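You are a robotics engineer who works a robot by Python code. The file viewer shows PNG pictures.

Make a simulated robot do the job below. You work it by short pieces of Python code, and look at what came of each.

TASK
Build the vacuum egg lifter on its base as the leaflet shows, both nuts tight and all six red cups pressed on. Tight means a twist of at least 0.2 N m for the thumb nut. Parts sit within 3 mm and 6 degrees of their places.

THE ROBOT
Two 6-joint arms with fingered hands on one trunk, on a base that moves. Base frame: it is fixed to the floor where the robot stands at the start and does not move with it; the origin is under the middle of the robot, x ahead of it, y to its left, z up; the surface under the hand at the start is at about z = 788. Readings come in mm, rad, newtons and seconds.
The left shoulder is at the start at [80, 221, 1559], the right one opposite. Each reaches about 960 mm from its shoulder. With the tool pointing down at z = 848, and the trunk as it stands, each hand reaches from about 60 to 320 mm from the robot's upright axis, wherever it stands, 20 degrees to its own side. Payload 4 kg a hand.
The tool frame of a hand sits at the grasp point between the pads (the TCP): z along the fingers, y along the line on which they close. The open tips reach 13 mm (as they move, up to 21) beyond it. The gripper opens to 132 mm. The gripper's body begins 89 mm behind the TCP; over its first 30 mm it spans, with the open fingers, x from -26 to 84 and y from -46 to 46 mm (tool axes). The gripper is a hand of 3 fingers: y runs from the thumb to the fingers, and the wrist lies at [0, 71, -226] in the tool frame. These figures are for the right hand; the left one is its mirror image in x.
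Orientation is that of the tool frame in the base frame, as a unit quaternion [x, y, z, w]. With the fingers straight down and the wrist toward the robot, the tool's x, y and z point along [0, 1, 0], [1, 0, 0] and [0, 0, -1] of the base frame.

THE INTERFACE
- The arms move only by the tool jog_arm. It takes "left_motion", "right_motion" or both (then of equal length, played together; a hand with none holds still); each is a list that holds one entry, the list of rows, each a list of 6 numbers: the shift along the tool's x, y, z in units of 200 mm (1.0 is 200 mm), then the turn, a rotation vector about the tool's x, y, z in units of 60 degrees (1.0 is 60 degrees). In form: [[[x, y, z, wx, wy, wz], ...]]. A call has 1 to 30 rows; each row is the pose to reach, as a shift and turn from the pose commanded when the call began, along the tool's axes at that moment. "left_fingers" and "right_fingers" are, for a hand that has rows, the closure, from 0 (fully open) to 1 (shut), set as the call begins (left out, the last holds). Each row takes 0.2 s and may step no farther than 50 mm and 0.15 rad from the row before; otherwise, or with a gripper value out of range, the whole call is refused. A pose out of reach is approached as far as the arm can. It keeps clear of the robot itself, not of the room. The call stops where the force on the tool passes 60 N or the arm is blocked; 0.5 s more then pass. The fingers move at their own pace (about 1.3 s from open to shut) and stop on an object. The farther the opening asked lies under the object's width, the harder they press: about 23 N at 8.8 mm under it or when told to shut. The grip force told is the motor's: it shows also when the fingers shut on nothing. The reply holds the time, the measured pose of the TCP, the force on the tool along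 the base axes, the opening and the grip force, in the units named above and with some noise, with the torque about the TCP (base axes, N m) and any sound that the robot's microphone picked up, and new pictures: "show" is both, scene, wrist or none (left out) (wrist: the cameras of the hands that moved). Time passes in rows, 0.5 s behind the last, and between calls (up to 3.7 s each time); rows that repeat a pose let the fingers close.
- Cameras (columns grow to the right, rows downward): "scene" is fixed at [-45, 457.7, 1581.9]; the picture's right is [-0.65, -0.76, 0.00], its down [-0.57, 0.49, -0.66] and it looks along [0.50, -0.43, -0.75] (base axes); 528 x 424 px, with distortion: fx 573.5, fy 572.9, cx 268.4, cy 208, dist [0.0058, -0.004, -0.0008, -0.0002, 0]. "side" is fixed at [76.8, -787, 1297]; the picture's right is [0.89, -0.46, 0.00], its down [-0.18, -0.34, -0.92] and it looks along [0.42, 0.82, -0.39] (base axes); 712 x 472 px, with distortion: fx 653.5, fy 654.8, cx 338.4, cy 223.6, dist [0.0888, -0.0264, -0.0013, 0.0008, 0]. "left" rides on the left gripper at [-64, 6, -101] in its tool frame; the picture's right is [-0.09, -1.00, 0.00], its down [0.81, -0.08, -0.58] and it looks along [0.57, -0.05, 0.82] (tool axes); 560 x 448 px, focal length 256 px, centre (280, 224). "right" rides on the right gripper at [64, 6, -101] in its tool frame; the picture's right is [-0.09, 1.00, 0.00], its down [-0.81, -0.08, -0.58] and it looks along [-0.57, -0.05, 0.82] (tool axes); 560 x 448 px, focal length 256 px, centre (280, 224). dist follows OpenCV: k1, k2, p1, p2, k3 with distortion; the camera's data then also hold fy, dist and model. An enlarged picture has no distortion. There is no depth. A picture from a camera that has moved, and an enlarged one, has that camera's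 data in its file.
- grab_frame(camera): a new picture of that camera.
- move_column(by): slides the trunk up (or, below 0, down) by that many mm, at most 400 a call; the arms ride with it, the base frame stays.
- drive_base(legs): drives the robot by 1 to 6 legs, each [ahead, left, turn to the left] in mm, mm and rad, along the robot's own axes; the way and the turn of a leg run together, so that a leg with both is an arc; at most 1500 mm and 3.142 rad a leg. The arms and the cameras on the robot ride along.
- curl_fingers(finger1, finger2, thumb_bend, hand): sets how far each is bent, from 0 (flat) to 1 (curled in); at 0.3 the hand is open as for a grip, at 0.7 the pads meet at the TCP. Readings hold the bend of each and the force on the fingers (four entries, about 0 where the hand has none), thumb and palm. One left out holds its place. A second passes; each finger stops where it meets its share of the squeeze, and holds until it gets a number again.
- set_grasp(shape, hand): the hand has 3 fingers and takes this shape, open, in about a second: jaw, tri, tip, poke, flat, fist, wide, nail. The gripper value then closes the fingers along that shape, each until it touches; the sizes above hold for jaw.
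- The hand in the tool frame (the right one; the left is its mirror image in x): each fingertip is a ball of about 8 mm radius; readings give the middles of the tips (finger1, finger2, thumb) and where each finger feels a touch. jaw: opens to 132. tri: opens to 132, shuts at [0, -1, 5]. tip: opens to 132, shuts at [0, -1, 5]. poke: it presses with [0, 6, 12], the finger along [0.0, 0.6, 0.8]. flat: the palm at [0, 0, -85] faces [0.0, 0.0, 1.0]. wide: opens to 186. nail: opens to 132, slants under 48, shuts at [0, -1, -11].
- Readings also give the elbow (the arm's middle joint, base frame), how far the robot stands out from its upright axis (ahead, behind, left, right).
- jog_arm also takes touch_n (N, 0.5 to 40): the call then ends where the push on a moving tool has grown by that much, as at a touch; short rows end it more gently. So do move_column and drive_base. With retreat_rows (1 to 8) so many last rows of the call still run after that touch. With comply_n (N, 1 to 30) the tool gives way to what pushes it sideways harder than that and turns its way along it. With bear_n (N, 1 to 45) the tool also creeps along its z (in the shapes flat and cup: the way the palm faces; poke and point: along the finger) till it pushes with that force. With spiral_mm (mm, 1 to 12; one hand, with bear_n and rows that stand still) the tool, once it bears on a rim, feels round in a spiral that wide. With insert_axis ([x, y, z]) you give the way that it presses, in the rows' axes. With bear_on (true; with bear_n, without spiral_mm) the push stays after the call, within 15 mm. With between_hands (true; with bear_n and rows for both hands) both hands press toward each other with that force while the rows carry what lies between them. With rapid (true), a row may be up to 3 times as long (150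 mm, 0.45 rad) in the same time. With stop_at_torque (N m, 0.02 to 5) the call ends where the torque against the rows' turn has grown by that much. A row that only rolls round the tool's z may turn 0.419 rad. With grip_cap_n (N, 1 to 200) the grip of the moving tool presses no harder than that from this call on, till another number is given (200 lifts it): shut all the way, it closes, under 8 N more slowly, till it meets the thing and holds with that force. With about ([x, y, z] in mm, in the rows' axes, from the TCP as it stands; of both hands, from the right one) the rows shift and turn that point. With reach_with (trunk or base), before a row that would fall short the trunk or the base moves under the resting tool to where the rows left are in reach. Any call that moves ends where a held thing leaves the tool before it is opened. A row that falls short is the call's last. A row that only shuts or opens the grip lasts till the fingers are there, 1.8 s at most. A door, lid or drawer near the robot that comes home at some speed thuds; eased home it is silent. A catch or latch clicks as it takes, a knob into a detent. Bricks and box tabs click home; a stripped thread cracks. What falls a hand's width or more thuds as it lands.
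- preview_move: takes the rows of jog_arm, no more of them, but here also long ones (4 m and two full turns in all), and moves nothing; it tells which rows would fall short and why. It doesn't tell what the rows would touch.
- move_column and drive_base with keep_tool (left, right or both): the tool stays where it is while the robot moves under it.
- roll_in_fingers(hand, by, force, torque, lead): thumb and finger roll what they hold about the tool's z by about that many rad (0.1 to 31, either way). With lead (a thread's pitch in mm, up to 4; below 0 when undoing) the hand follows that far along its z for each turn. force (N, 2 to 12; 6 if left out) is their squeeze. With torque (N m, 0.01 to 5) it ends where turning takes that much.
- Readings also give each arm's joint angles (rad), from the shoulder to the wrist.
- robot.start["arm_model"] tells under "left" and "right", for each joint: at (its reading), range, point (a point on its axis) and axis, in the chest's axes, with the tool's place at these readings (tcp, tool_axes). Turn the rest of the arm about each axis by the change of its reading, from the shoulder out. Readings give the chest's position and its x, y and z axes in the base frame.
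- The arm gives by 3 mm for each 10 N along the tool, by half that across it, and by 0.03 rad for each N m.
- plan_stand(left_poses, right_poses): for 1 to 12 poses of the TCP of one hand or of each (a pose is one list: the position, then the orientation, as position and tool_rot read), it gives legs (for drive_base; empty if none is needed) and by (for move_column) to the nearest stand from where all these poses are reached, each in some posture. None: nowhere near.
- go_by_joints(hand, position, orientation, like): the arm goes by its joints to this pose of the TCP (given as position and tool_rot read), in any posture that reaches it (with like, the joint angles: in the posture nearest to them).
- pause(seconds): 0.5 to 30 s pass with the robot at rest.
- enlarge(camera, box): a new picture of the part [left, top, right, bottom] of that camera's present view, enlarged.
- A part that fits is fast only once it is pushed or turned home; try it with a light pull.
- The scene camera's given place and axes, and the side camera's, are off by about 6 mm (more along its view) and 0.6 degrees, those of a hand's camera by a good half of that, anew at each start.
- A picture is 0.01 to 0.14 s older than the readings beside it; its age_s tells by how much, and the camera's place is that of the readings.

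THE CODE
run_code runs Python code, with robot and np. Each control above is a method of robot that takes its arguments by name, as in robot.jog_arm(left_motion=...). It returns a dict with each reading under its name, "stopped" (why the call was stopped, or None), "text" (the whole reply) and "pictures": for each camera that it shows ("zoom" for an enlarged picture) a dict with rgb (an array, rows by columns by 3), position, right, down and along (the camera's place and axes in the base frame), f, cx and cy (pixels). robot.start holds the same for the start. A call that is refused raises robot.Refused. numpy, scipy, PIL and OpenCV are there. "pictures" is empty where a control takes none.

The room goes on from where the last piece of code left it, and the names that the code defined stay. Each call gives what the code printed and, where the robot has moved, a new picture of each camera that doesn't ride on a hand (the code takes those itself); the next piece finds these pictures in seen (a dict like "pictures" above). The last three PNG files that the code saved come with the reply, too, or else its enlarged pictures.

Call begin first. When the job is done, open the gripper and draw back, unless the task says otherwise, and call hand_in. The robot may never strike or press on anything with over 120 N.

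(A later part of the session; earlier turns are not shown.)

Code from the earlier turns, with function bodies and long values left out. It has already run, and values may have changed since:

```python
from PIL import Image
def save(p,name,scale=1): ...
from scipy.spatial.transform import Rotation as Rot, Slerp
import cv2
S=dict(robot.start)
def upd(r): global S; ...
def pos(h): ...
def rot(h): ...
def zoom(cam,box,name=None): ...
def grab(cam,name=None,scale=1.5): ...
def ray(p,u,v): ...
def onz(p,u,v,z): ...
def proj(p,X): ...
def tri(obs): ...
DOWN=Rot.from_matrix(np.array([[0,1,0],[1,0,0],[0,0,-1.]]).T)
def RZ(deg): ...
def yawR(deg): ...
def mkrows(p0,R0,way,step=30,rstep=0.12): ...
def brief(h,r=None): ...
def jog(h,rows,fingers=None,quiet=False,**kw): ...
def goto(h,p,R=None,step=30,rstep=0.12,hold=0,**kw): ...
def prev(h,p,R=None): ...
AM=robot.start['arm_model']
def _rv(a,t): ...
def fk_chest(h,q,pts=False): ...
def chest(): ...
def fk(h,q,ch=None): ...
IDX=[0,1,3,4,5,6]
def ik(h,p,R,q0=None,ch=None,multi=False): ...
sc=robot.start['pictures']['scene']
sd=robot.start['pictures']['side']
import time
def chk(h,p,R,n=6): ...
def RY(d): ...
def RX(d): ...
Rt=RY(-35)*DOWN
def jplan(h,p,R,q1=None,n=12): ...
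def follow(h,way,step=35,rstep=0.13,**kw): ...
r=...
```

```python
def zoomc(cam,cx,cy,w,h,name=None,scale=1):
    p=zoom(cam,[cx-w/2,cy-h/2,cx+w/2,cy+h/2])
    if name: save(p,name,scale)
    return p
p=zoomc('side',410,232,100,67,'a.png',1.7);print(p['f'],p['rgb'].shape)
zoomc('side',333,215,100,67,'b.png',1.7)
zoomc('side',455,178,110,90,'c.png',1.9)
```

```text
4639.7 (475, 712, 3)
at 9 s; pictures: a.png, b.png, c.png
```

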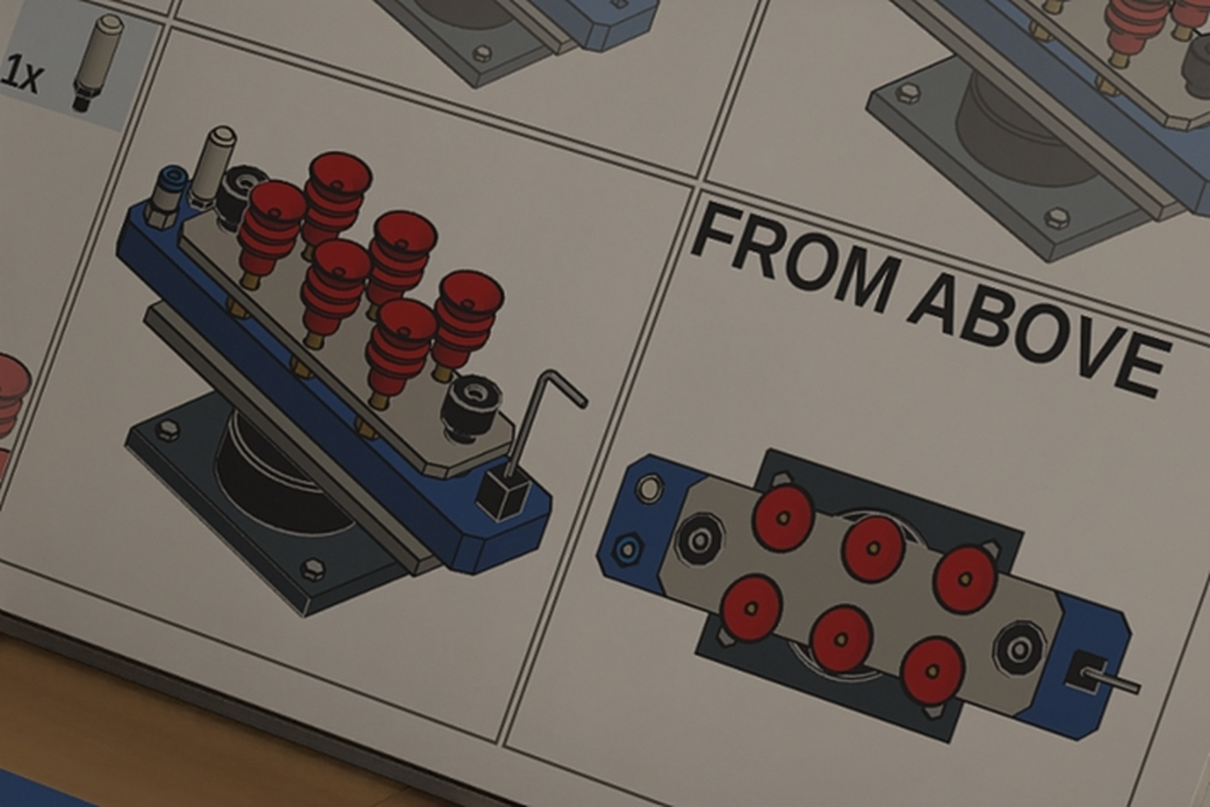

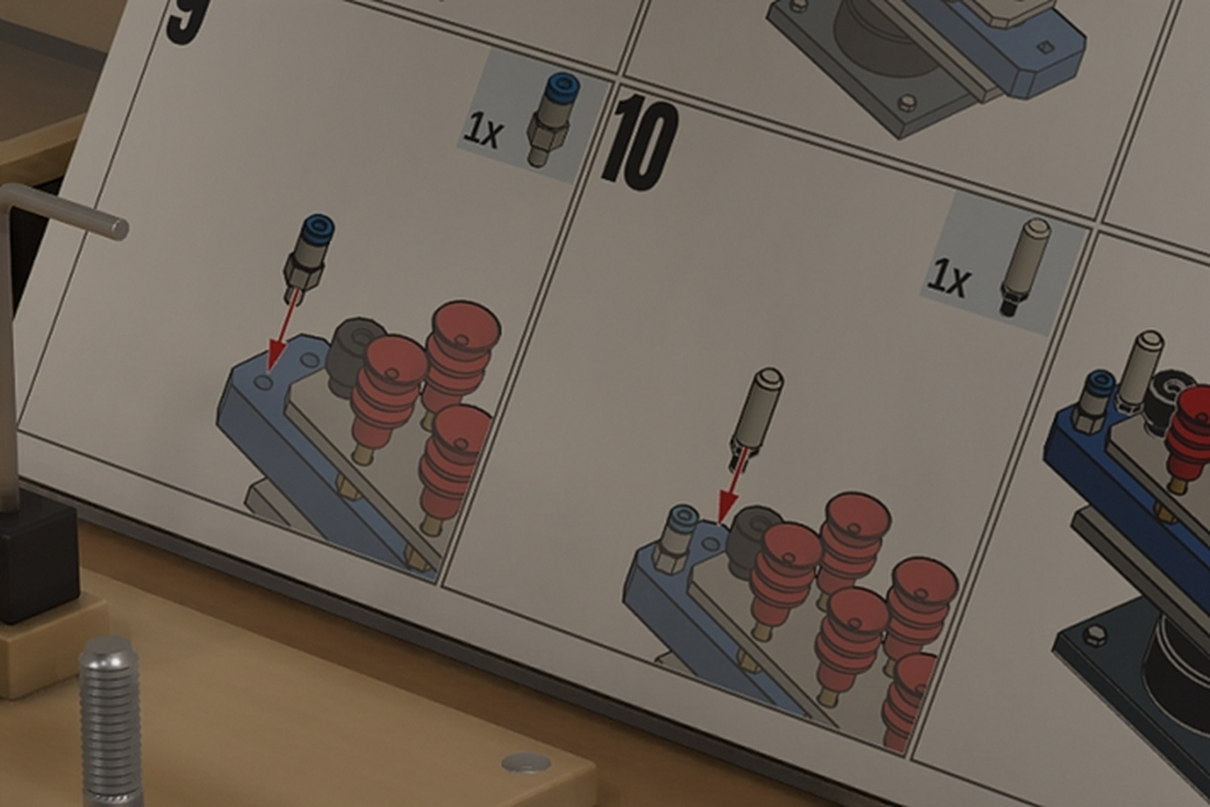

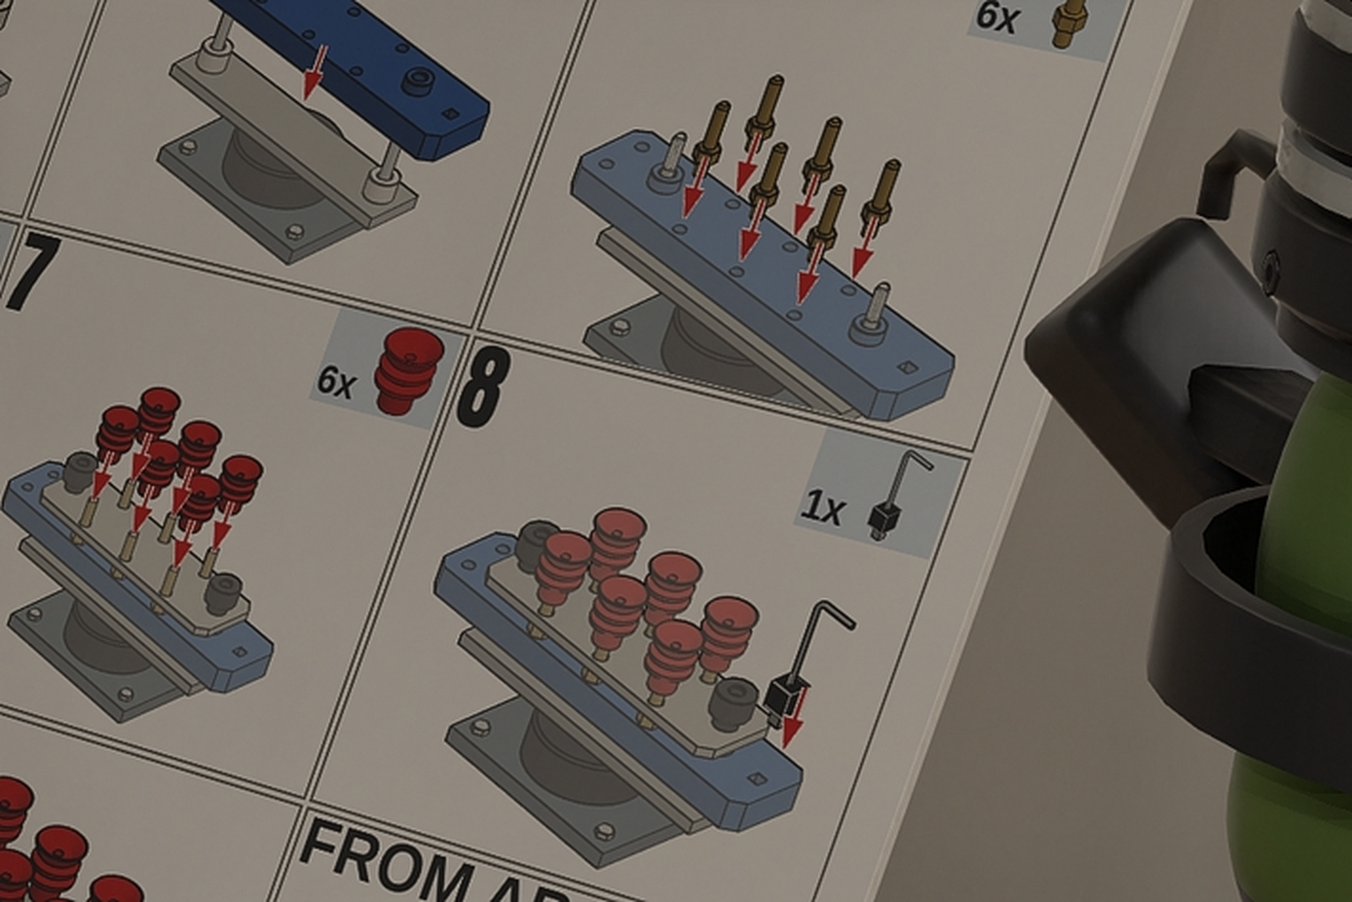

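```python
def ik(h,p,R,q0=None,ch=None,it=40):
    c,A=ch or chest(); pc=A.T@(np.array(p,float)-c); Rc=A.T@R.as_matrix()
    m=AM[h];lo=np.array(m['range'])[:,0];hi=np.array(m['range'])[:,1]
    q=np.clip(np.array(S[h+'_joint angles'] if q0 is None else q0,float),lo,hi)
    ax=np.array(m['axis'],float);pt=np.array(m['point'],float)
    for k in range(it):
        Rm=np.eye(3);t=np.zeros(3);P=[];Ax=[]
        for i in IDX:
            a=ax[i]/np.linalg.norm(ax[i]);P.append(Rm@pt[i]+t);Ax.append(Rm@a)
            Ri=_rv(a,q[i]-m['at'][i]);t=t+Rm@(pt[i]-Ri@pt[i]);Rm=Rm@Ri
        pp=Rm@np.array(m['tcp'])+t;RR=Rm@np.array(m['tool_axes']).T
        e=np.r_[pc-pp,200*cv2.Rodrigues(Rc@RR.T)[0].ravel()]
        if np.linalg.norm(e)<.05: break
        Ax=np.array(Ax);J=np.r_[np.cross(Ax,pp-np.array(P)).T,200*Ax.T]
        dq=np.linalg.solve(J.T@J+20*np.eye(6),J.T@e);dq*=min(1,.4/np.abs(dq).max())
        q[IDX]+=dq;q=np.clip(q,lo,hi)
    return q,float(np.linalg.norm(e))
for sh in('tri','tip','nail','jaw'):
    r=upd(robot.set_grasp(shape=sh,hand='right'));print(sh,r['right_fingertips'],r['right_width'])
    for c in(0.6,0.8,0.9,1.0):
        r=jog('right',[[0]*6]*2,fingers=c,quiet=True);print('  ',c,r['right_fingertips'],r['right_width'],r['right_bend'],r['clock'])
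        if c==0.8: globals()['im_'+sh]=np.vstack([cv2.resize(zoom('side',[480,120,700,380])['rgb'],(400,470)),cv2.resize(grab('right')['rgb'],(400,320))])
Image.fromarray(np.hstack([im_tri,im_tip,im_nail,im_jaw])).save('a.png')
```

```text
tri [[12.0, 75.0, 4.9], [-11.8, 73.8, 4.9], [0.2, -75.1, 3.5]] 131.5
   0.6 [[12.6, 34.3, 6.1], [-10.9, 33.7, 6.6], [0.1, -35.0, 3.7]] 51.6 [0.54, 0.54, 0.54] 11.4
   0.8 [[12.3, 20.9, 5.5], [-12.6, 20.6, 4.9], [0.2, -22.3, 3.5]] 26.0 [0.62, 0.62, 0.62] 12.7
   0.9 [[11.5, 14.8, 4.9], [-12.3, 13.7, 5.5], [-0.1, -14.0, 3.9]] 12.1 [0.67, 0.67, 0.66] 13.9
   1.0 [[11.7, 2.9, 4.9], [-12.8, 3.5, 3.8], [0.5, 0.2, 1.0]] 0.0 [0.72, 0.72, 0.72] 15.2
tip [[11.7, 68.7, 7.5], [-11.5, 69.5, 6.9], [0.1, -67.7, 7.1]] 131.5
   0.6 [[12.6, 33.9, 4.8], [-11.8, 34.5, 4.5], [-0.3, -35.0, 3.5]] 52.3 [0.55, 0.55, 0.54] 18.1
   0.8 [[12.0, 20.5, 5.2], [-12.4, 21.0, 4.9], [0.2, -21.4, 4.4]] 25.1 [0.62, 0.62, 0.62] 19.5
   0.9 [[11.6, 14.1, 4.7], [-12.5, 14.3, 4.7], [-0.2, -15.3, 3.8]] 12.8 [0.66, 0.66, 0.66] 20.5
   1.0 [[12.3, 0.9, 3.7], [-12.5, 1.2, 3.3], [0.2, -0.6, 2.2]] 0.0 [0.73, 0.73, 0.72] 22.0
nail [[12.0, 63.8, 9.2], [-11.3, 63.8, 9.6], [0.3, -68.9, 6.1]] 131.3
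   0.6 [[11.5, 33.8, -7.7], [-11.8, 34.3, -8.0], [0.8, -35.4, -8.9]] 53.0 [0.57, 0.57, 0.48] 25.4
   0.8 [[11.6, 20.8, -11.3], [-11.8, 20.6, -11.1], [-0.5, -22.7, -12.2]] 26.3 [0.67, 0.67, 0.48] 26.9
   0.9 [[11.8, 14.1, -10.5], [-12.7, 13.9, -11.4], [0.5, -15.6, -11.8]] 13.1 [0.72, 0.72, 0.53] 28.2
   1.0 [[12.2, 2.4, -13.4], [-12.3, 3.0, -13.2], [-0.3, -1.0, -15.5]] 0.0 [0.77, 0.77, 0.63] 29.8
jaw [[12.0, 67.7, 7.0], [-12.3, 68.1, 6.2], [-0.7, -71.2, 5.3]] 129.2
   0.6 [[12.1, 34.5, 4.8], [-12.4, 33.9, 4.9], [-0.1, -35.3, 3.7]] 52.7 [0.54, 0.54, 0.54] 32.4
   0.8 [[12.1, 20.9, 5.4], [-12.3, 20.9, 5.0], [-0.1, -22.1, 3.5]] 27.8 [0.63, 0.63, 0.62] 33.8
   0.9 [[12.5, 11.1, 4.6], [-12.6, 10.9, 3.8], [0.5, -11.9, 1.8]] 12.7 [0.69, 0.69, 0.67] 35.0
   1.0 [[12.3, 3.2, 3.9], [-11.8, 2.9, 3.8], [0.5, -0.6, 2.3]] 0.0 [0.72, 0.72, 0.71] 36.5
at 37 s; pictures: scene, side, a.png
```

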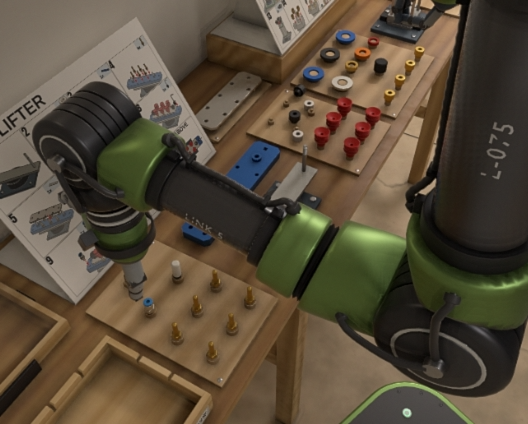

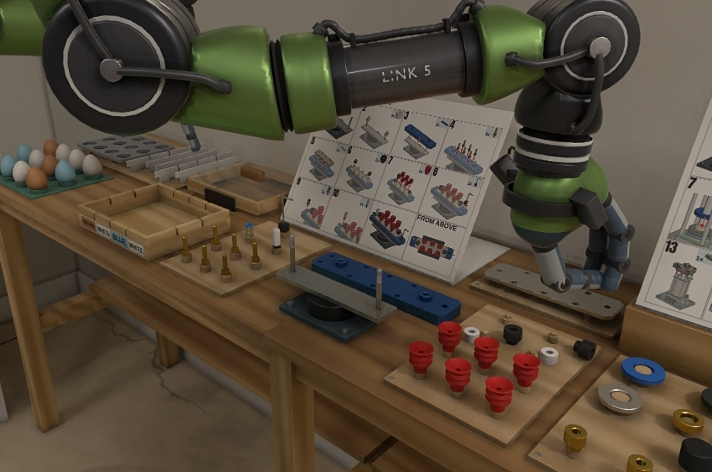

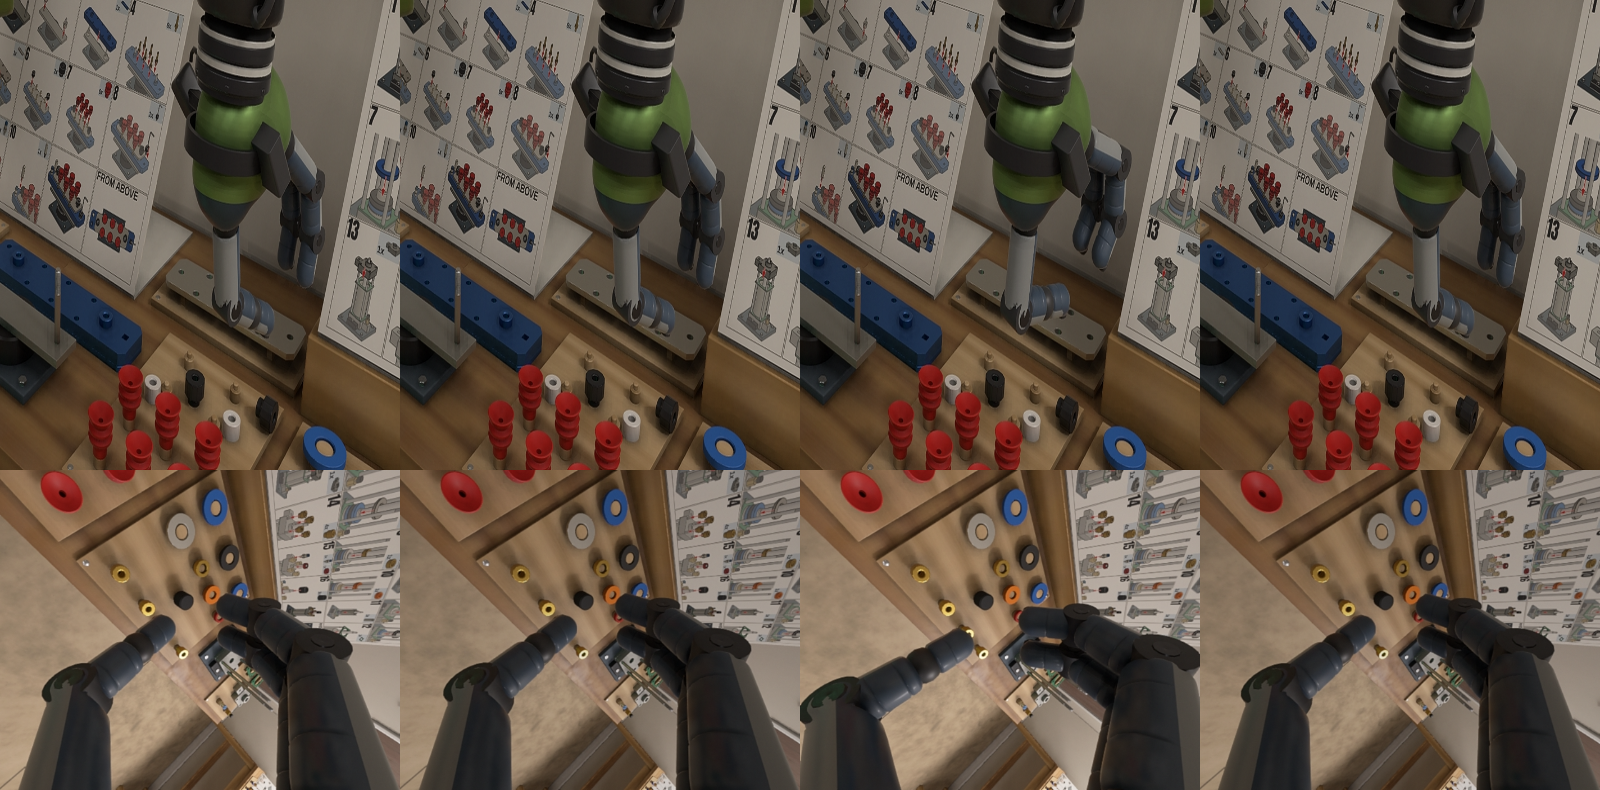

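```python
TH=20.3
def seedq(h,yaw):
    y=(yaw+180)%360-180
    if h=='left': return np.array([-0.3,0.3,0,1.0,0.6*np.sin(np.radians(y)),-1.4,np.clip(np.radians(y)+0.3,-2.9,2.9)])
    return np.array([-0.3,0.3,0,1.0,-0.6*np.sin(np.radians(y)),-1.4,np.clip(-np.radians(y)+0.3,-2.9,2.9)])
t=time.time()
places={'right':{'base':(468,-12),'studR':(498,-94),'studL':(438,69),'bar':(555,15),'nut':(640,-205),'cup':(520,-260),'plate':(740,-140)},
'left':{'base':(468,-12),'studR':(505,-130),'studL':(430,100),'bar':(555,15),'nip':(370,230),'key':(510,278),'plate':(740,-140)}}
for h in places:
    for n,xy in places[h].items():
        s=''
        for yaw in(20,65,110,155,200,245,290,335):
            ok=[z for z in range(800,1041,20) if ik(h,[*xy,z],yawR(yaw),seedq(h,yaw),it=25)[1]<1]
            s+=f' {yaw}:'+(f'{min(ok)}-{max(ok)}' if ok else 'none')
        print(h,n,s)
print(time.time()-t)
```

```text
right base  20:860-900 65:840-920 110:800-1040 155:800-1040 200:none 245:800-1040 290:800-1040 335:840-960
right studR  20:860-900 65:840-940 110:800-1040 155:800-1040 200:800-800 245:800-1040 290:800-1040 335:840-920
right studL  20:880-920 65:880-920 110:840-1020 155:800-1040 200:none 245:800-1040 290:800-1040 335:840-1000
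right bar  20:980-980 65:960-980 110:900-1040 155:840-1040 200:none 245:820-1040 290:880-1040 335:940-1000
right nut  20:1020-1020 65:960-1040 110:900-1040 155:840-1040 200:840-1040 245:880-1040 290:960-1040 335:1020-1020
right cup  20:860-920 65:820-1020 110:800-1040 155:800-1040 200:800-1040 245:800-1040 290:820-1000 335:860-900
right plate  20:none 65:none 110:none 155:980-1040 200:960-1040 245:1020-1040 290:none 335:none
left base  20:840-960 65:800-1040 110:800-1040 155:none 200:800-1040 245:820-1040 290:860-940 335:880-900
left studR  20:960-1040 65:880-1040 110:840-1040 155:none 200:860-1040 245:940-1040 290:980-1000 335:1000-1000
left studL  20:800-900 65:800-1040 110:800-1040 155:800-1040 200:800-1040 245:800-1040 290:800-920 335:800-860
left bar  20:920-980 65:880-1040 110:820-1040 155:none 200:820-1040 245:880-1040 290:920-980 335:960-960
left nip  20:800-860 65:800-940 110:800-1040 155:800-1040 200:800-1040 245:800-1040 290:800-980 335:800-860
left key  20:860-900 65:820-960 110:800-1040 155:800-1040 200:800-1040 245:800-1040 290:800-1040 335:840-920
left plate  20:none 65:none 110:none 155:none 200:none 245:none 290:none 335:none
9.291875123977661
at 37 s; pictures: none, as the robot has not moved
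```

```python
def feas(h,way,n=None,verbose=True):
    p0,R0=pos(h),rot(h);q=None;worst=0
    for p,R in way:
        p=np.array(p,float);R=R0 if R is None else R
        dr=(R0.inv()*R).as_rotvec();n=max(1,int(np.linalg.norm(p-p0)/25),int(np.linalg.norm(dr)/.15))
        for i in range(1,n+1):
            q,e=ik(h,p0+(p-p0)*i/n,R0*Rot.from_rotvec(dr*i/n),q);worst=max(worst,e)
        p0,R0=p,R
    if verbose and worst>1: print('infeasible',h,round(worst,1),q[IDX].round(2))
    return worst,q
def mv(h,p,R=None,tol=1.5,**kw):
    w,q=feas(h,[(p,R)])
    if w>tol: raise Exception('path not feasible')
    return goto(h,p,R,**kw)
jog('right',[[0]*6]*2,fingers=0.0)
q1,e=ik('right',[540,-250,980],yawR(-110),seedq('right',-110));print(q1,e)
way,q1,e=jplan('right',[540,-250,980],yawR(-110),q1,n=14)
for w in way[::2]: print(w[0].round(0),(w[0]+w[1].apply([0,82,13])).round(0),(w[0]+w[1].apply([0,-84,13])).round(0))
P=[grab('right') for i in range(6)]
print(np.array([np.r_[p['position'],p['along'],p['right']] for p in P]))
```

```text
right p [ 557.8 -399.7 1001.4] e [  0.  -35.    0.3] F [-0.4, 1.3, -0.6] T [0.0, 0.0, 0.0] w 132.0 g 0.0 stop None t 39.7
[ 0.215  0.182  0.     1.452  0.691 -1.535  1.715] 0.0068636360296254525
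[ 567. -397. 1002.] [ 640. -407. 1040.] [ 508. -387.  942.]
[ 579. -390. 1002.] [ 645. -422. 1041.] [ 527. -361.  941.]
[ 584. -379.  999.] [ 638. -431. 1034.] [ 543. -332.  941.]
[ 581. -363.  993.] [ 620. -431. 1021.] [ 554. -301.  943.]
[ 574. -341.  986.] [ 594. -419. 1003.] [ 562. -267.  946.]
[ 562. -310.  981.] [ 563. -393.  984.] [ 566. -230.  952.]
[ 548. -272.  979.] [ 529. -352.  971.] [ 568. -191.  961.]
[[ 505.4   -333.1   1086.       0.427   -0.571   -0.701    0.817   -0.089    0.57 ]
 [ 505.4   -333.1   1086.       0.427   -0.571   -0.701    0.817   -0.089    0.57 ]
 [ 505.4   -333.1   1086.       0.427   -0.571   -0.701    0.817   -0.089    0.57 ]
 [ 505.4   -333.1   1086.       0.427   -0.571   -0.701    0.817   -0.089    0.57 ]
 [ 505.4   -333.1   1086.       0.427   -0.571   -0.701    0.817   -0.089    0.57 ]
 [ 505.4   -333.1   1086.       0.427   -0.571   -0.701    0.817   -0.089    0.57 ]]
at 40 s; pictures: scene, side
```

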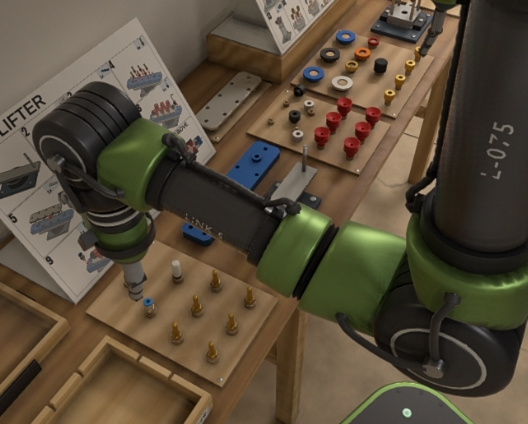

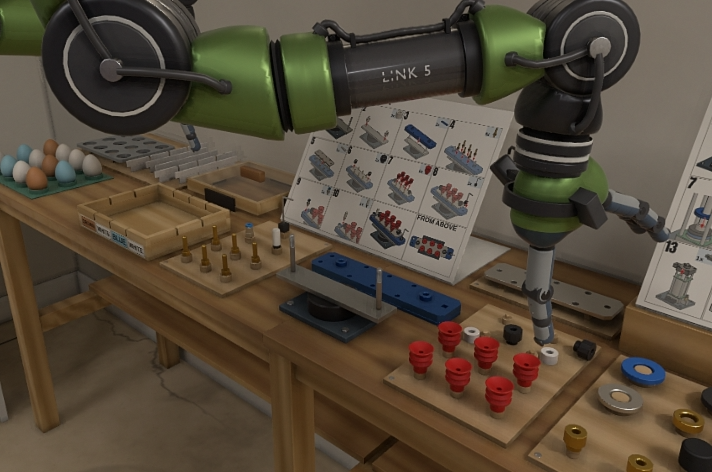

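```python
follow('right',way)
L=[]
for i in range(6):
    r=upd(robot.pause(seconds=0.5));p=grab('right');L.append(np.r_[pos('right'),S['right_tool_rot'],p['position'],p['along']*1000,p['right']*1000])
L=np.array(L);print(L);print(L.std(0))
save(p,'a.png',2)
print(repr(S['right_tool_rot']),repr(p['along'].tolist()),S['chest position'])
```

```text
right p [ 541.4 -248.2  979.5] e [   0.     0.  -110.3] F [-0.7, -0.2, -0.6] T [-0.01, 0.01, 0.03] w 132.0 g 0.0 stop None t 46.0
[[ 541.3   -249.8    979.       0.984   -0.176    0.       0.     599.8   -276.6   1080.8   -517.3    247.6   -819.2   -432.3   -901.8      0.4  ]
 [ 541.4   -249.8    978.9      0.984   -0.176    0.       0.     599.8   -276.6   1080.7   -517.4    247.5   -819.2   -432.2   -901.8      0.5  ]
 [ 541.4   -249.8    979.       0.984   -0.176    0.       0.     599.8   -276.6   1080.7   -517.3    247.5   -819.2   -432.2   -901.8      0.5  ]
 [ 541.4   -249.8    979.       0.984   -0.176    0.       0.     599.8   -276.6   1080.7   -517.3    247.5   -819.2   -432.2   -901.8      0.5  ]
 [ 541.4   -249.8    979.       0.984   -0.176    0.       0.     599.8   -276.6   1080.8   -517.3    247.5   -819.2   -432.2   -901.8      0.5  ]
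 [ 541.4   -249.8    979.       0.984   -0.176    0.       0.     599.8   -276.6   1080.8   -517.3    247.5   -819.2   -432.2   -901.8      0.5  ]]
[0.037 0.    0.037 0.    0.    0.    0.    0.    0.    0.05  0.037 0.037 0.    0.037 0.    0.037]
[0.984, -0.176, 0.0, 0.0] [-0.5173, 0.2475, -0.8192] [2.2, 0.4, 1582.8]
at 49 s; pictures: scene, side, a.png
```

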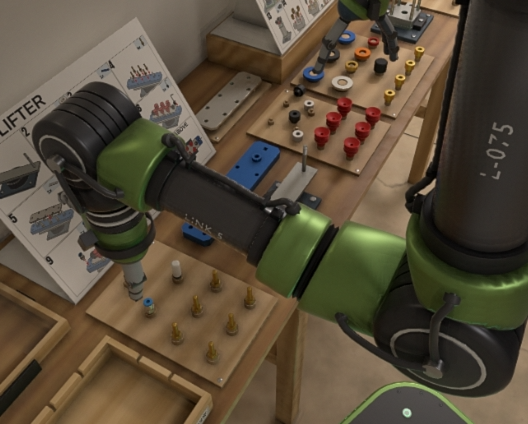

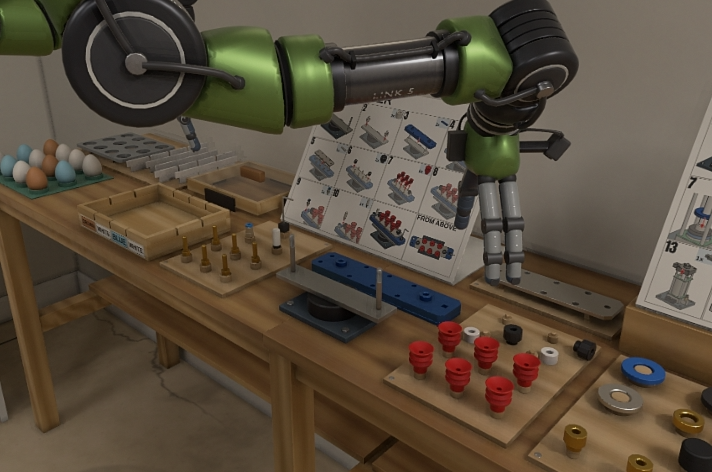

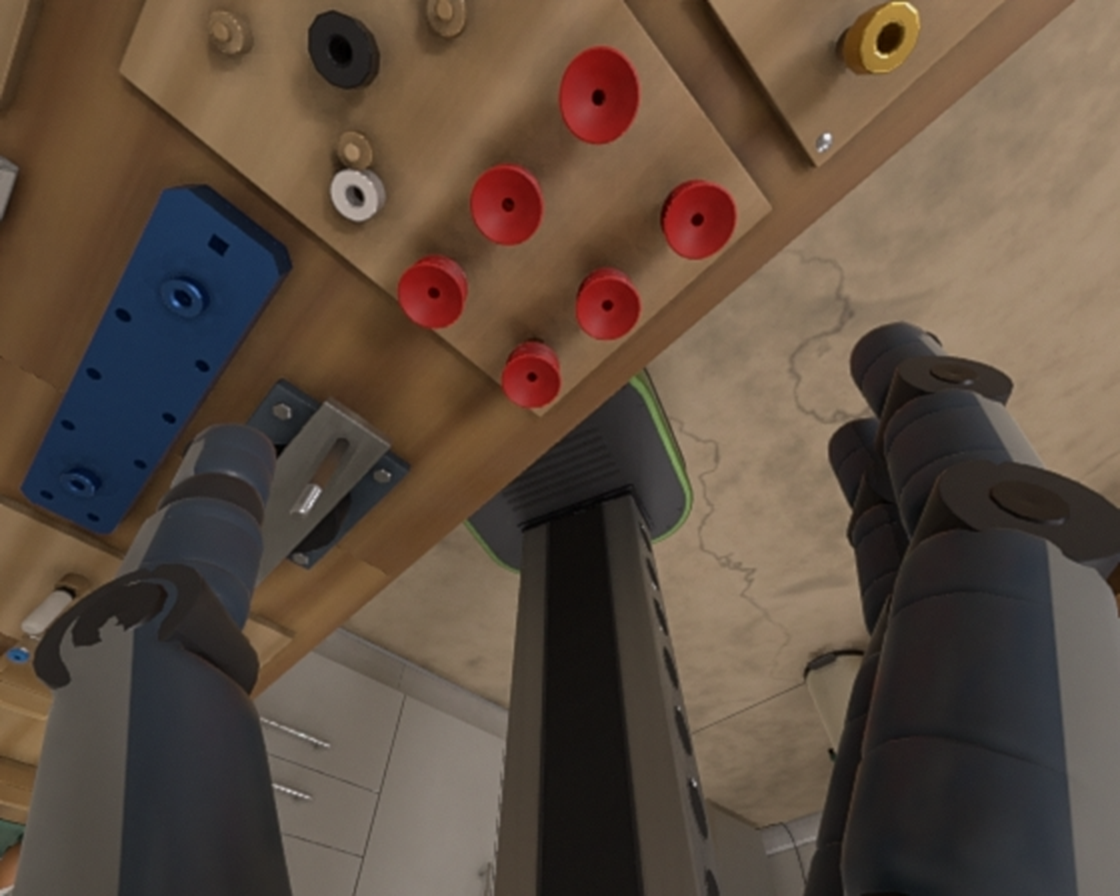

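```python
TR=tri([(sc,136,17),(sd,503,112)]);BR=tri([(sc,215,151),(sd,453,284)]);print(TR,BR)
BL=np.array([538,366,790.]);nL=np.cross(TR[0]-BR[0],BL-BR[0]);nL/=np.linalg.norm(nL);nL*=-np.sign(nL[0]);print(nL)
def clearL(h,p,R,open_=132):
    sx=1 if h=='right' else -1;w=open_/2+18
    pts=[[20,w,13],[-20,w,13],[0,-w,13],[25,max(w,60),-45],[-25,max(w,60),-45],[0,-max(w,70),-45],[sx*90,30,-90],[sx*90,-30,-90],[sx*100,0,-120],[0,130,-226],[60,71,-226],[-60,71,-226],[0,0,-226]]
    return round(float(min((np.array(p)+R.apply(q)-BR[0])@nL for q in pts)))
VR=[]
def snap(h,store=None,z=True):
    upd(robot.pause(seconds=0.6))
    p=grab(h);p['tp']=pos(h);p['tR']=rot(h)
    if store is not None: store.append(p)
    return p
VR.append(snap('right'))
poses=[([600,-220,960],-110,0),([580,-200,930],-150,0),([570,-130,950],-110,0),([520,-60,950],-70,0),([500,10,960],-110,0),([470,-40,940],-130,0),([520,-150,920],-90,0)]
for p,y,t in poses: print(p,y,clearL('right',p,yawR(y)),ik('right',p,yawR(y))[1])
```

```text
(array([ 806.539,   34.151, 1048.352]), [2.24, 2.24]) (array([684.284, -23.103, 784.898]), [1.26, 1.26])
[-0.832 -0.319  0.455]
[600, -220, 960] -110 158 0.0002789446901501219
[580, -200, 930] -150 129 0.00045780928113228726
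[570, -130, 950] -110 149 0.0012722059844366604
[520, -60, 950] -70 184 0.018703077608560992
[500, 10, 960] -110 167 0.00040600796456991114
[470, -40, 940] -130 183 0.001079510232936793
[520, -150, 920] -90 195 0.0007554660801758713
at 50 s; pictures: scene, side
```

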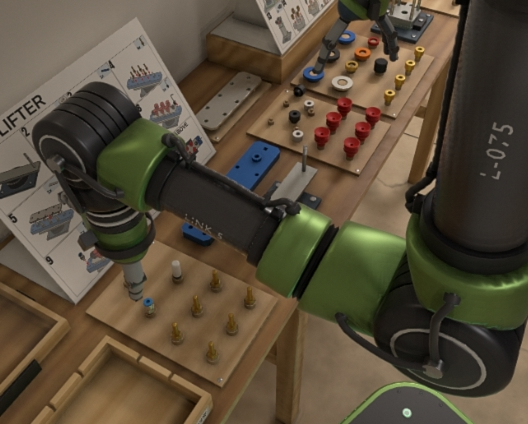

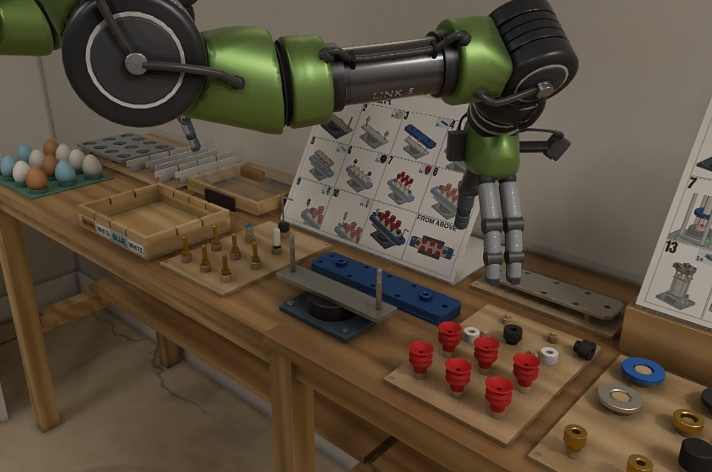

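```python
def mosaic(cam,n=3):
    p=grab(cam);H,W=p['rgb'].shape[:2];out=np.zeros((H*n,W*n,3),np.uint8)
    f=p['f']*n;cx=p['cx']*n;cy=p['cy']*n
    for i in range(n):
        for j in range(n):
            b=[max(0,int(i*W/n)-2),max(0,int(j*H/n)-2),min(W,int((i+1)*W/n)+3),min(H,int((j+1)*H/n)+3)]
            z=zoom(cam,b);s=f/z['f']
            # pixel-centre convention: index+0.5 is the coordinate
            M=np.array([[s,0,cx-s*z['cx']+0.5*s-0.5],[0,s,cy-s*z['cy']+0.5*s-0.5]])
            w=cv2.warpAffine(z['rgb'],M,(W*n,H*n),flags=cv2.INTER_CUBIC,borderMode=cv2.BORDER_REPLICATE)
            out[j*H:(j+1)*H,i*W:(i+1)*W]=w[j*H:(j+1)*H,i*W:(i+1)*W]
    q={k:p[k] for k in('position','right','down','along')};q.update(rgb=out,f=f,cx=cx,cy=cy,cam=cam)
    return q
def snap(h,n=3):
    upd(robot.pause(seconds=0.7))
    p=mosaic(h,n);p['tp']=pos(h);p['tR']=rot(h);return p
t=time.time()
VR=[snap('right')];print(time.time()-t)
for p,y,_ in poses:
    mv('right',p,yawR(y),quiet=True);VR.append(snap('right'));brief('right')
save(VR[2],'a.png',0.8);save(VR[4],'b.png',0.8);save(VR[6],'c.png',0.8);print(time.time()-t)
```

```text
7.078556537628174
right p [ 601.6 -218.7  958.3] e [   0.     0.  -110.3] F [1.3, 0.6, -0.3] T [-0.02, 0.0, 0.0] w 132.0 g 0.1 stop None t 53.2
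right p [ 578.7 -200.   930.8] e [   0.2   -0.  -149.7] F [-0.5, 0.3, -0.1] T [-0.01, -0.02, 0.02] w 132.0 g 0.2 stop None t 55.8
right p [ 569.2 -131.5  950.9] e [  -0.1   -0.1 -110.1] F [0.5, -0.4, 0.2] T [0.01, -0.02, 0.05] w 132.0 g 0.1 stop None t 58.2
right p [519.8 -61.5 949.8] e [  0.3  -0.2 -69.7] F [0.7, -0.2, 0.2] T [0.02, 0.0, 0.01] w 132.0 g 0.0 stop None t 60.6
right p [499.4   9.3 960.3] e [  -0.2    0.3 -109.9] F [0.8, 0.9, -0.6] T [0.02, 0.03, 0.0] w 132.0 g 0.1 stop None t 63.7
right p [470.8 -41.2 939.4] e [   0.3   -0.1 -130.1] F [-0.8, -0.3, 0.9] T [0.0, -0.02, 0.02] w 132.0 g 0.2 stop None t 65.6
right p [ 518.3 -148.6  918.3] e [ -0.3   0.2 -89.9] F [0.9, -0.2, -0.4] T [0.01, -0.02, -0.01] w 132.0 g 0.1 stop None t 68.2
66.42869257926941
at 68 s; pictures: scene, side, a.png, b.png, c.png
```

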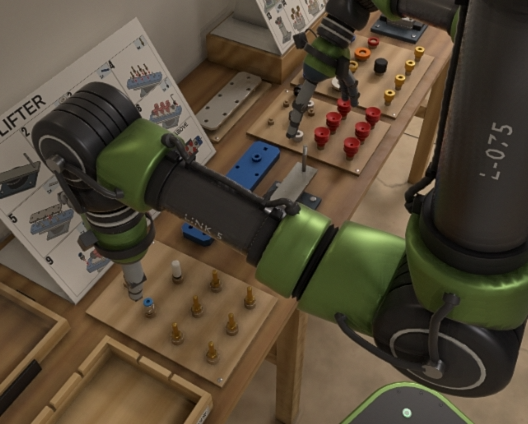

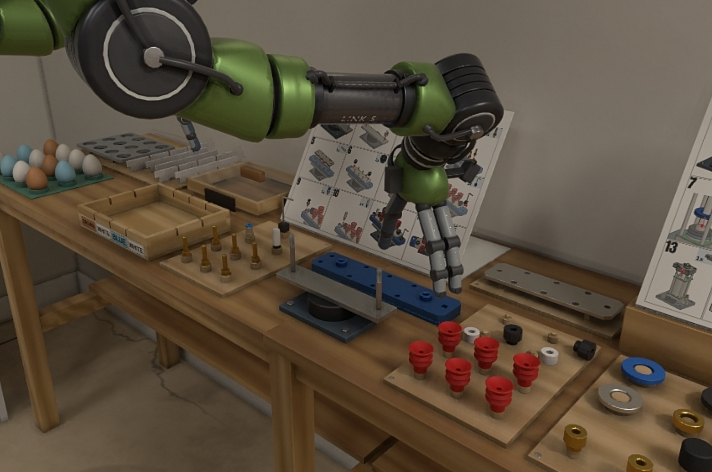

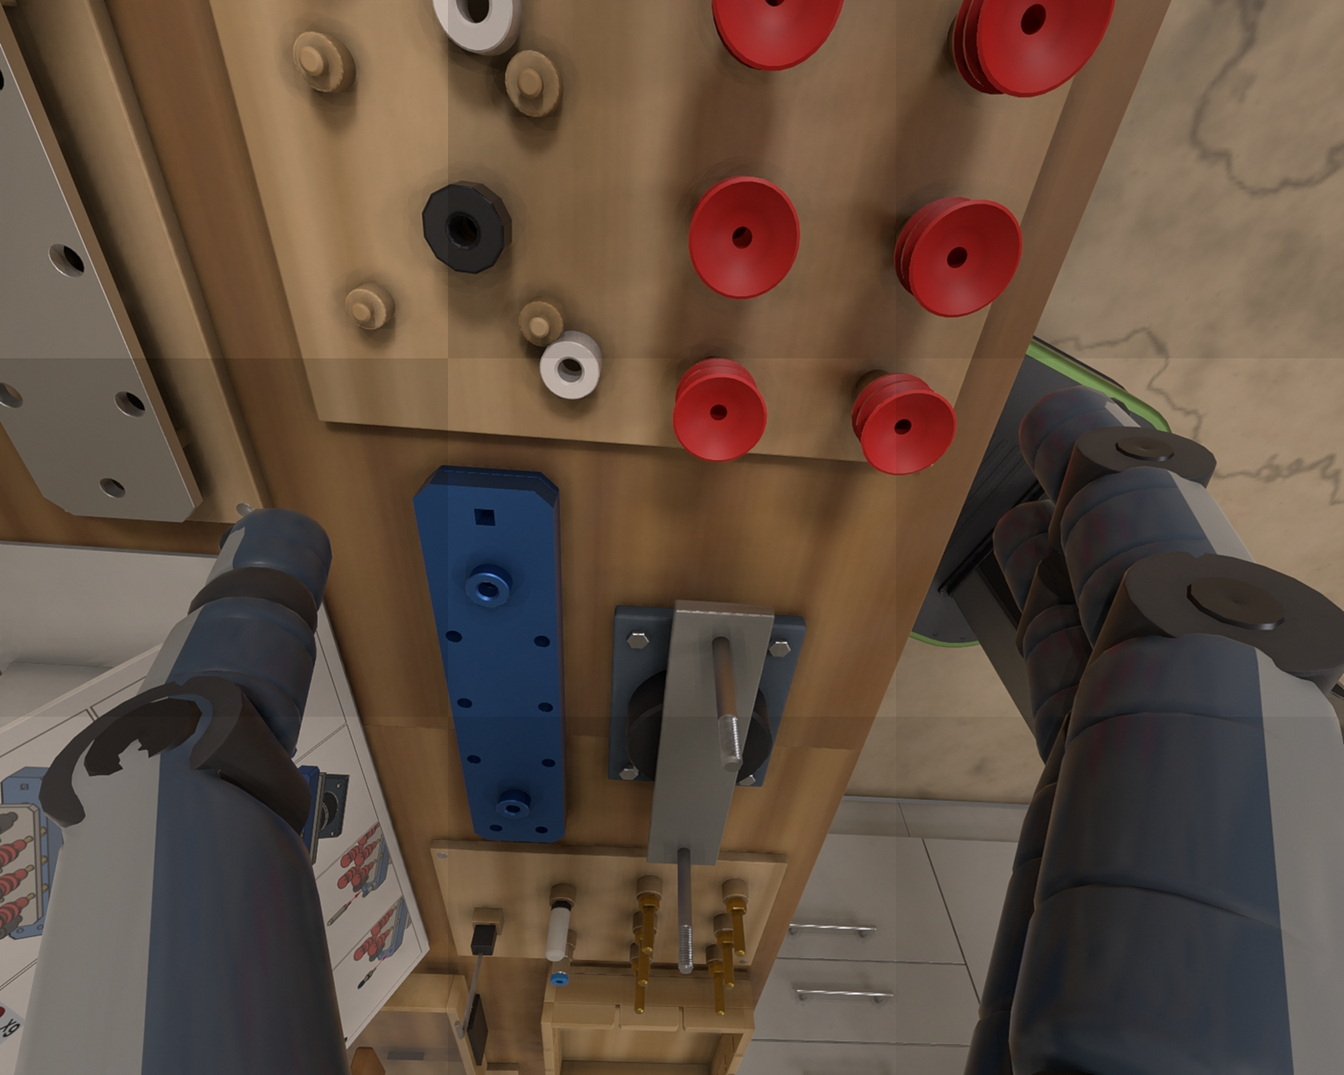

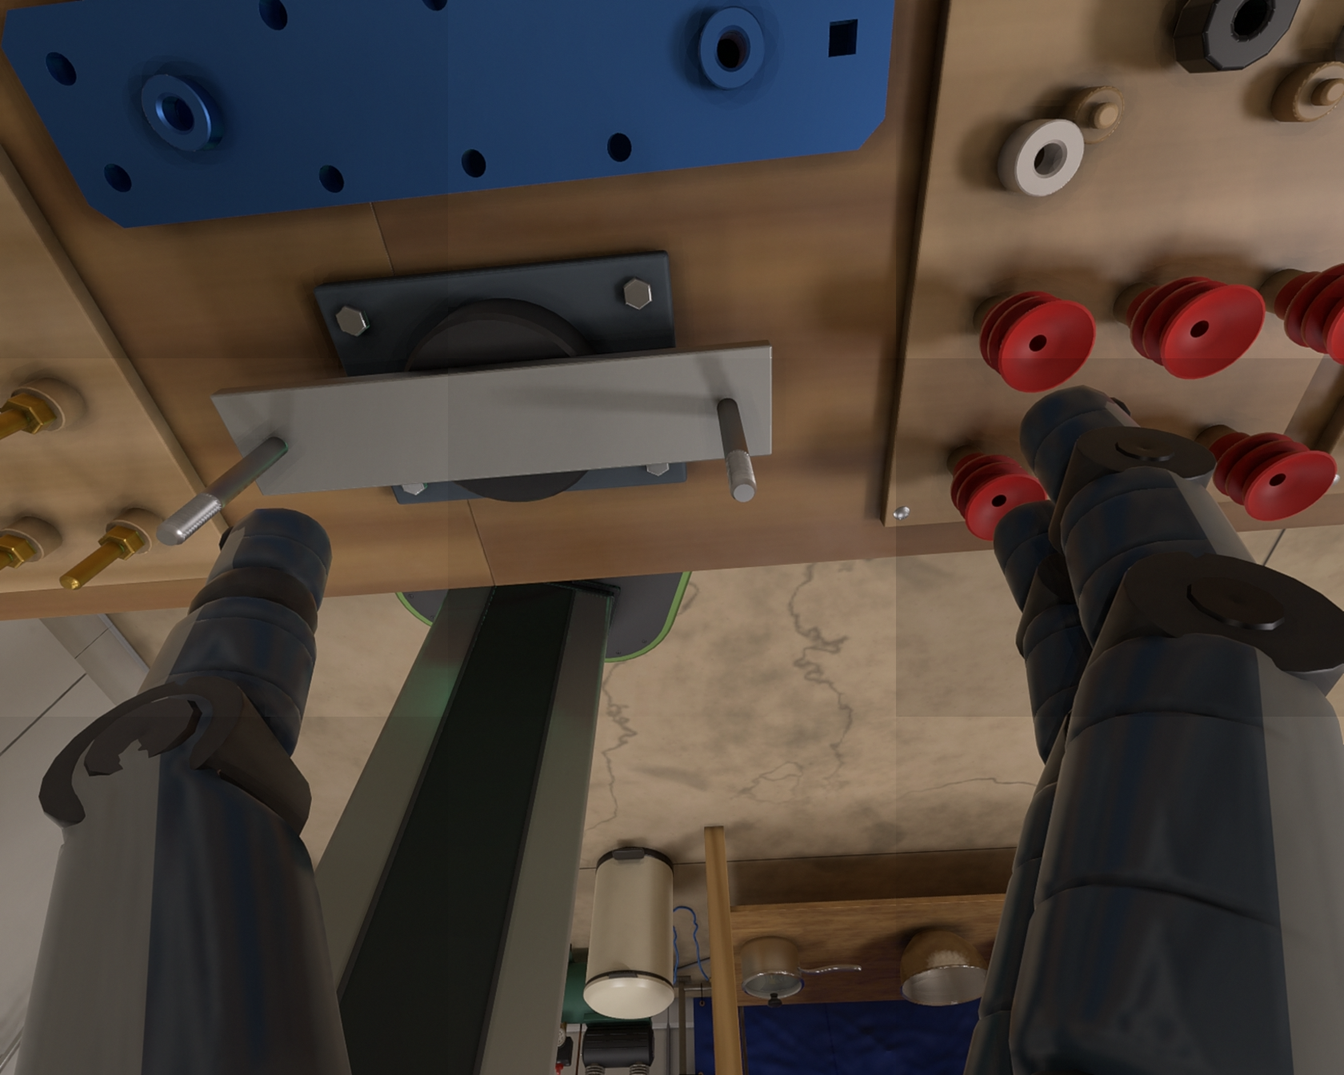

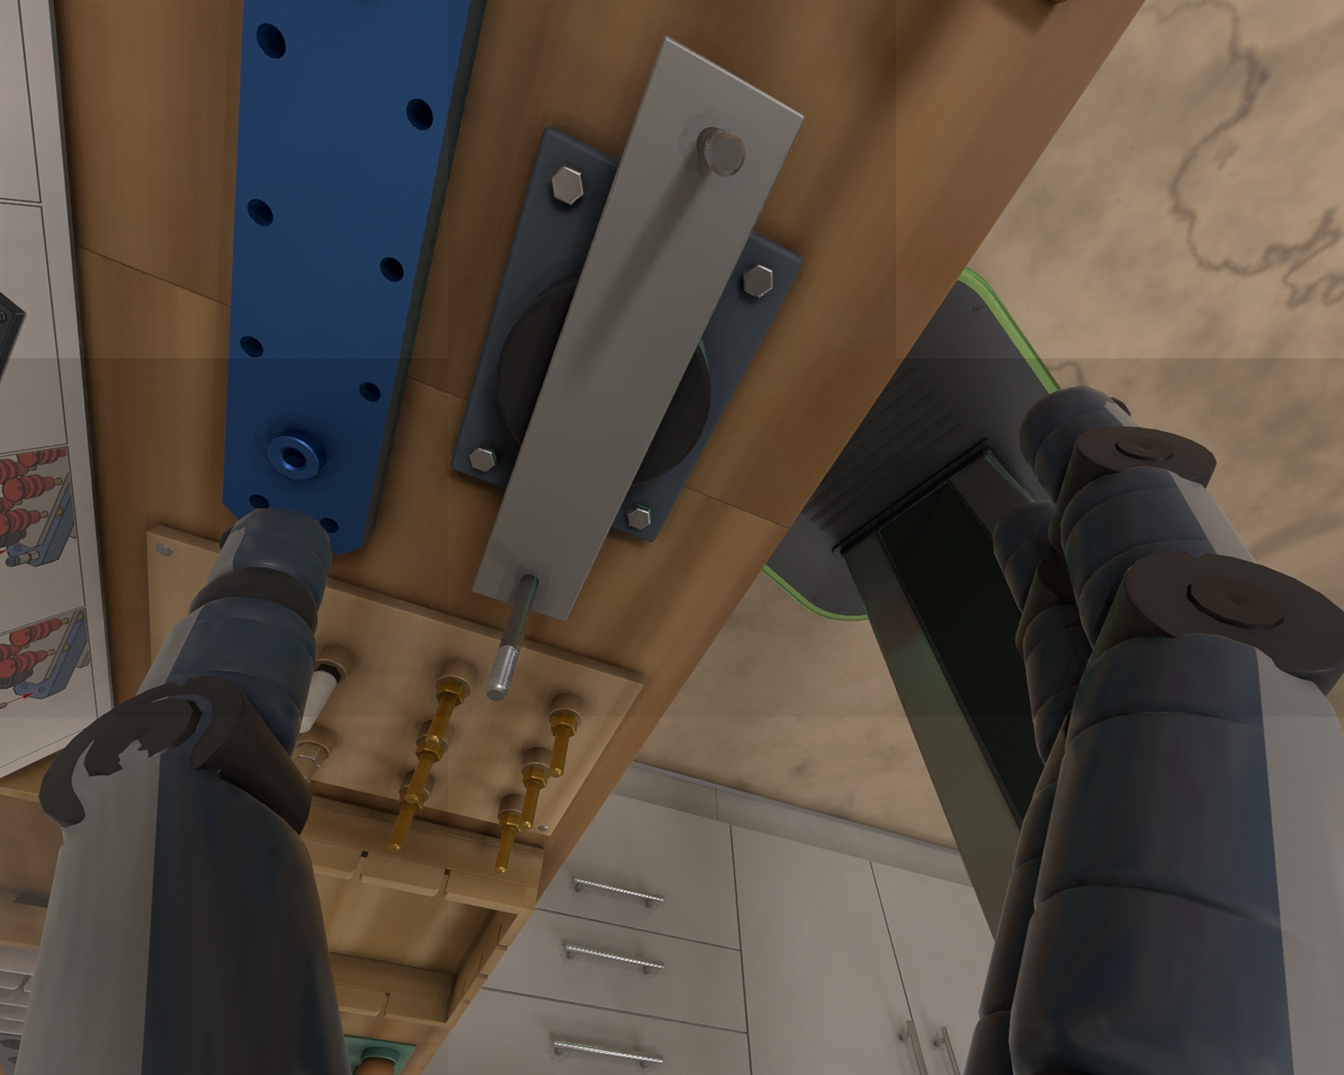

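```python
k=1/0.8
def T(*obs): return tri([(VR[i],u*k,v*k) for i,u,v in obs])
F={}
for n,o in {'hNR':[(2,541,641),(4,619,147),(6,419,114)],'hNM':[(2,545,707),(4,473,163),(6,391,269)],'hNL':[(2,548,763),(4,331,179),(6,369,391)],
 'hFR':[(2,453,636),(6,271,40)],'hFM':[(2,464,703),(6,260,212)],'hFL':[(2,474,759),(4,273,12),(6,251,346)],
 'pN':[(2,541,830),(4,117,178),(6,328,525)],'pF':[(2,496,828),(4,61,68),(6,259,501)],'sq':[(2,485,517),(4,843,38)],
 'c1':[(2,718,412),(4,1038,343)],'c2':[(2,742,237),(4,1200,329)],'c4':[(2,903,426),(4,999,500)],'c5':[(2,957,257),(4,1277,479)],
 'bFR':[(2,638,640),(4,637,293),(6,567,186)],'bNR':[(2,780,649),(6,758,281)],'bFL':[(2,628,773),(4,351,321),(6,482,459)],
 'sR':[(2,731,764),(4,744,493),(6,724,155)],'sL':[(2,686,969),(4,171,537),(6,496,693)],
 'sRb':[(2,721,643),(4,727,405)],'bossR':[(2,488,589),(4,731,48)],'bossL':[(2,512,808),(4,177,113),(6,293,458)],'sp1':[(2,569,370),(4,1048,157)]}.items():
    X,e=T(*o);F[n]=X;print(n,X.round(1),e)
```

```text
hNR [571.2 -30.6 808.7] [3.23, 2.81, 0.44]
hNM [554.1  15.5 809.7] [3.03, 2.63, 0.42]
hNL [537.2  60.9 811.2] [3.01, 2.51, 0.54]
hFR [614.  -14.2 806.5] [1.8, 1.8]
hFM [596.6  32.5 807.3] [1.84, 1.84]
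hFL [577.8  76.2 810.3] [3.07, 2.53, 0.56]
pN [519.2 129.5 812.7] [3.0, 2.28, 0.74]
pF [546.6 139.3 812.4] [2.94, 2.08, 0.88]
sq [616.5 -91.4 808.1] [2.84, 2.84]
c1 [ 553.6 -186.4  834.4] [2.82, 2.82]
c2 [ 572.3 -238.   834.3] [2.84, 2.84]
c4 [ 492.5 -208.6  833.8] [2.59, 2.59]
c5 [ 537.  -259.   878.3] [1.7, 1.7]
bFR [526.1 -46.9 803.9] [2.6, 2.38, 0.27]
bNR [457.8 -71.4 802.7] [0.88, 0.88]
bFL [488.   57.9 806.1] [2.78, 2.35, 0.45]
sR [502.7 -88.4 896.6] [2.37, 2.57, 0.22]
sL [444.8  71.8 899.6] [1.68, 1.23, 0.63]
sRb [502.5 -88.2 833.8] [1.87, 1.87]
bossR [604.7 -58.5 815. ] [2.75, 2.75]
bossL [544.8 103.8 817.8] [3.3, 2.49, 0.85]
sp1 [ 605.2 -169.5  810.4] [2.78, 2.78]
at 68 s; pictures: none, as the robot has not moved
```

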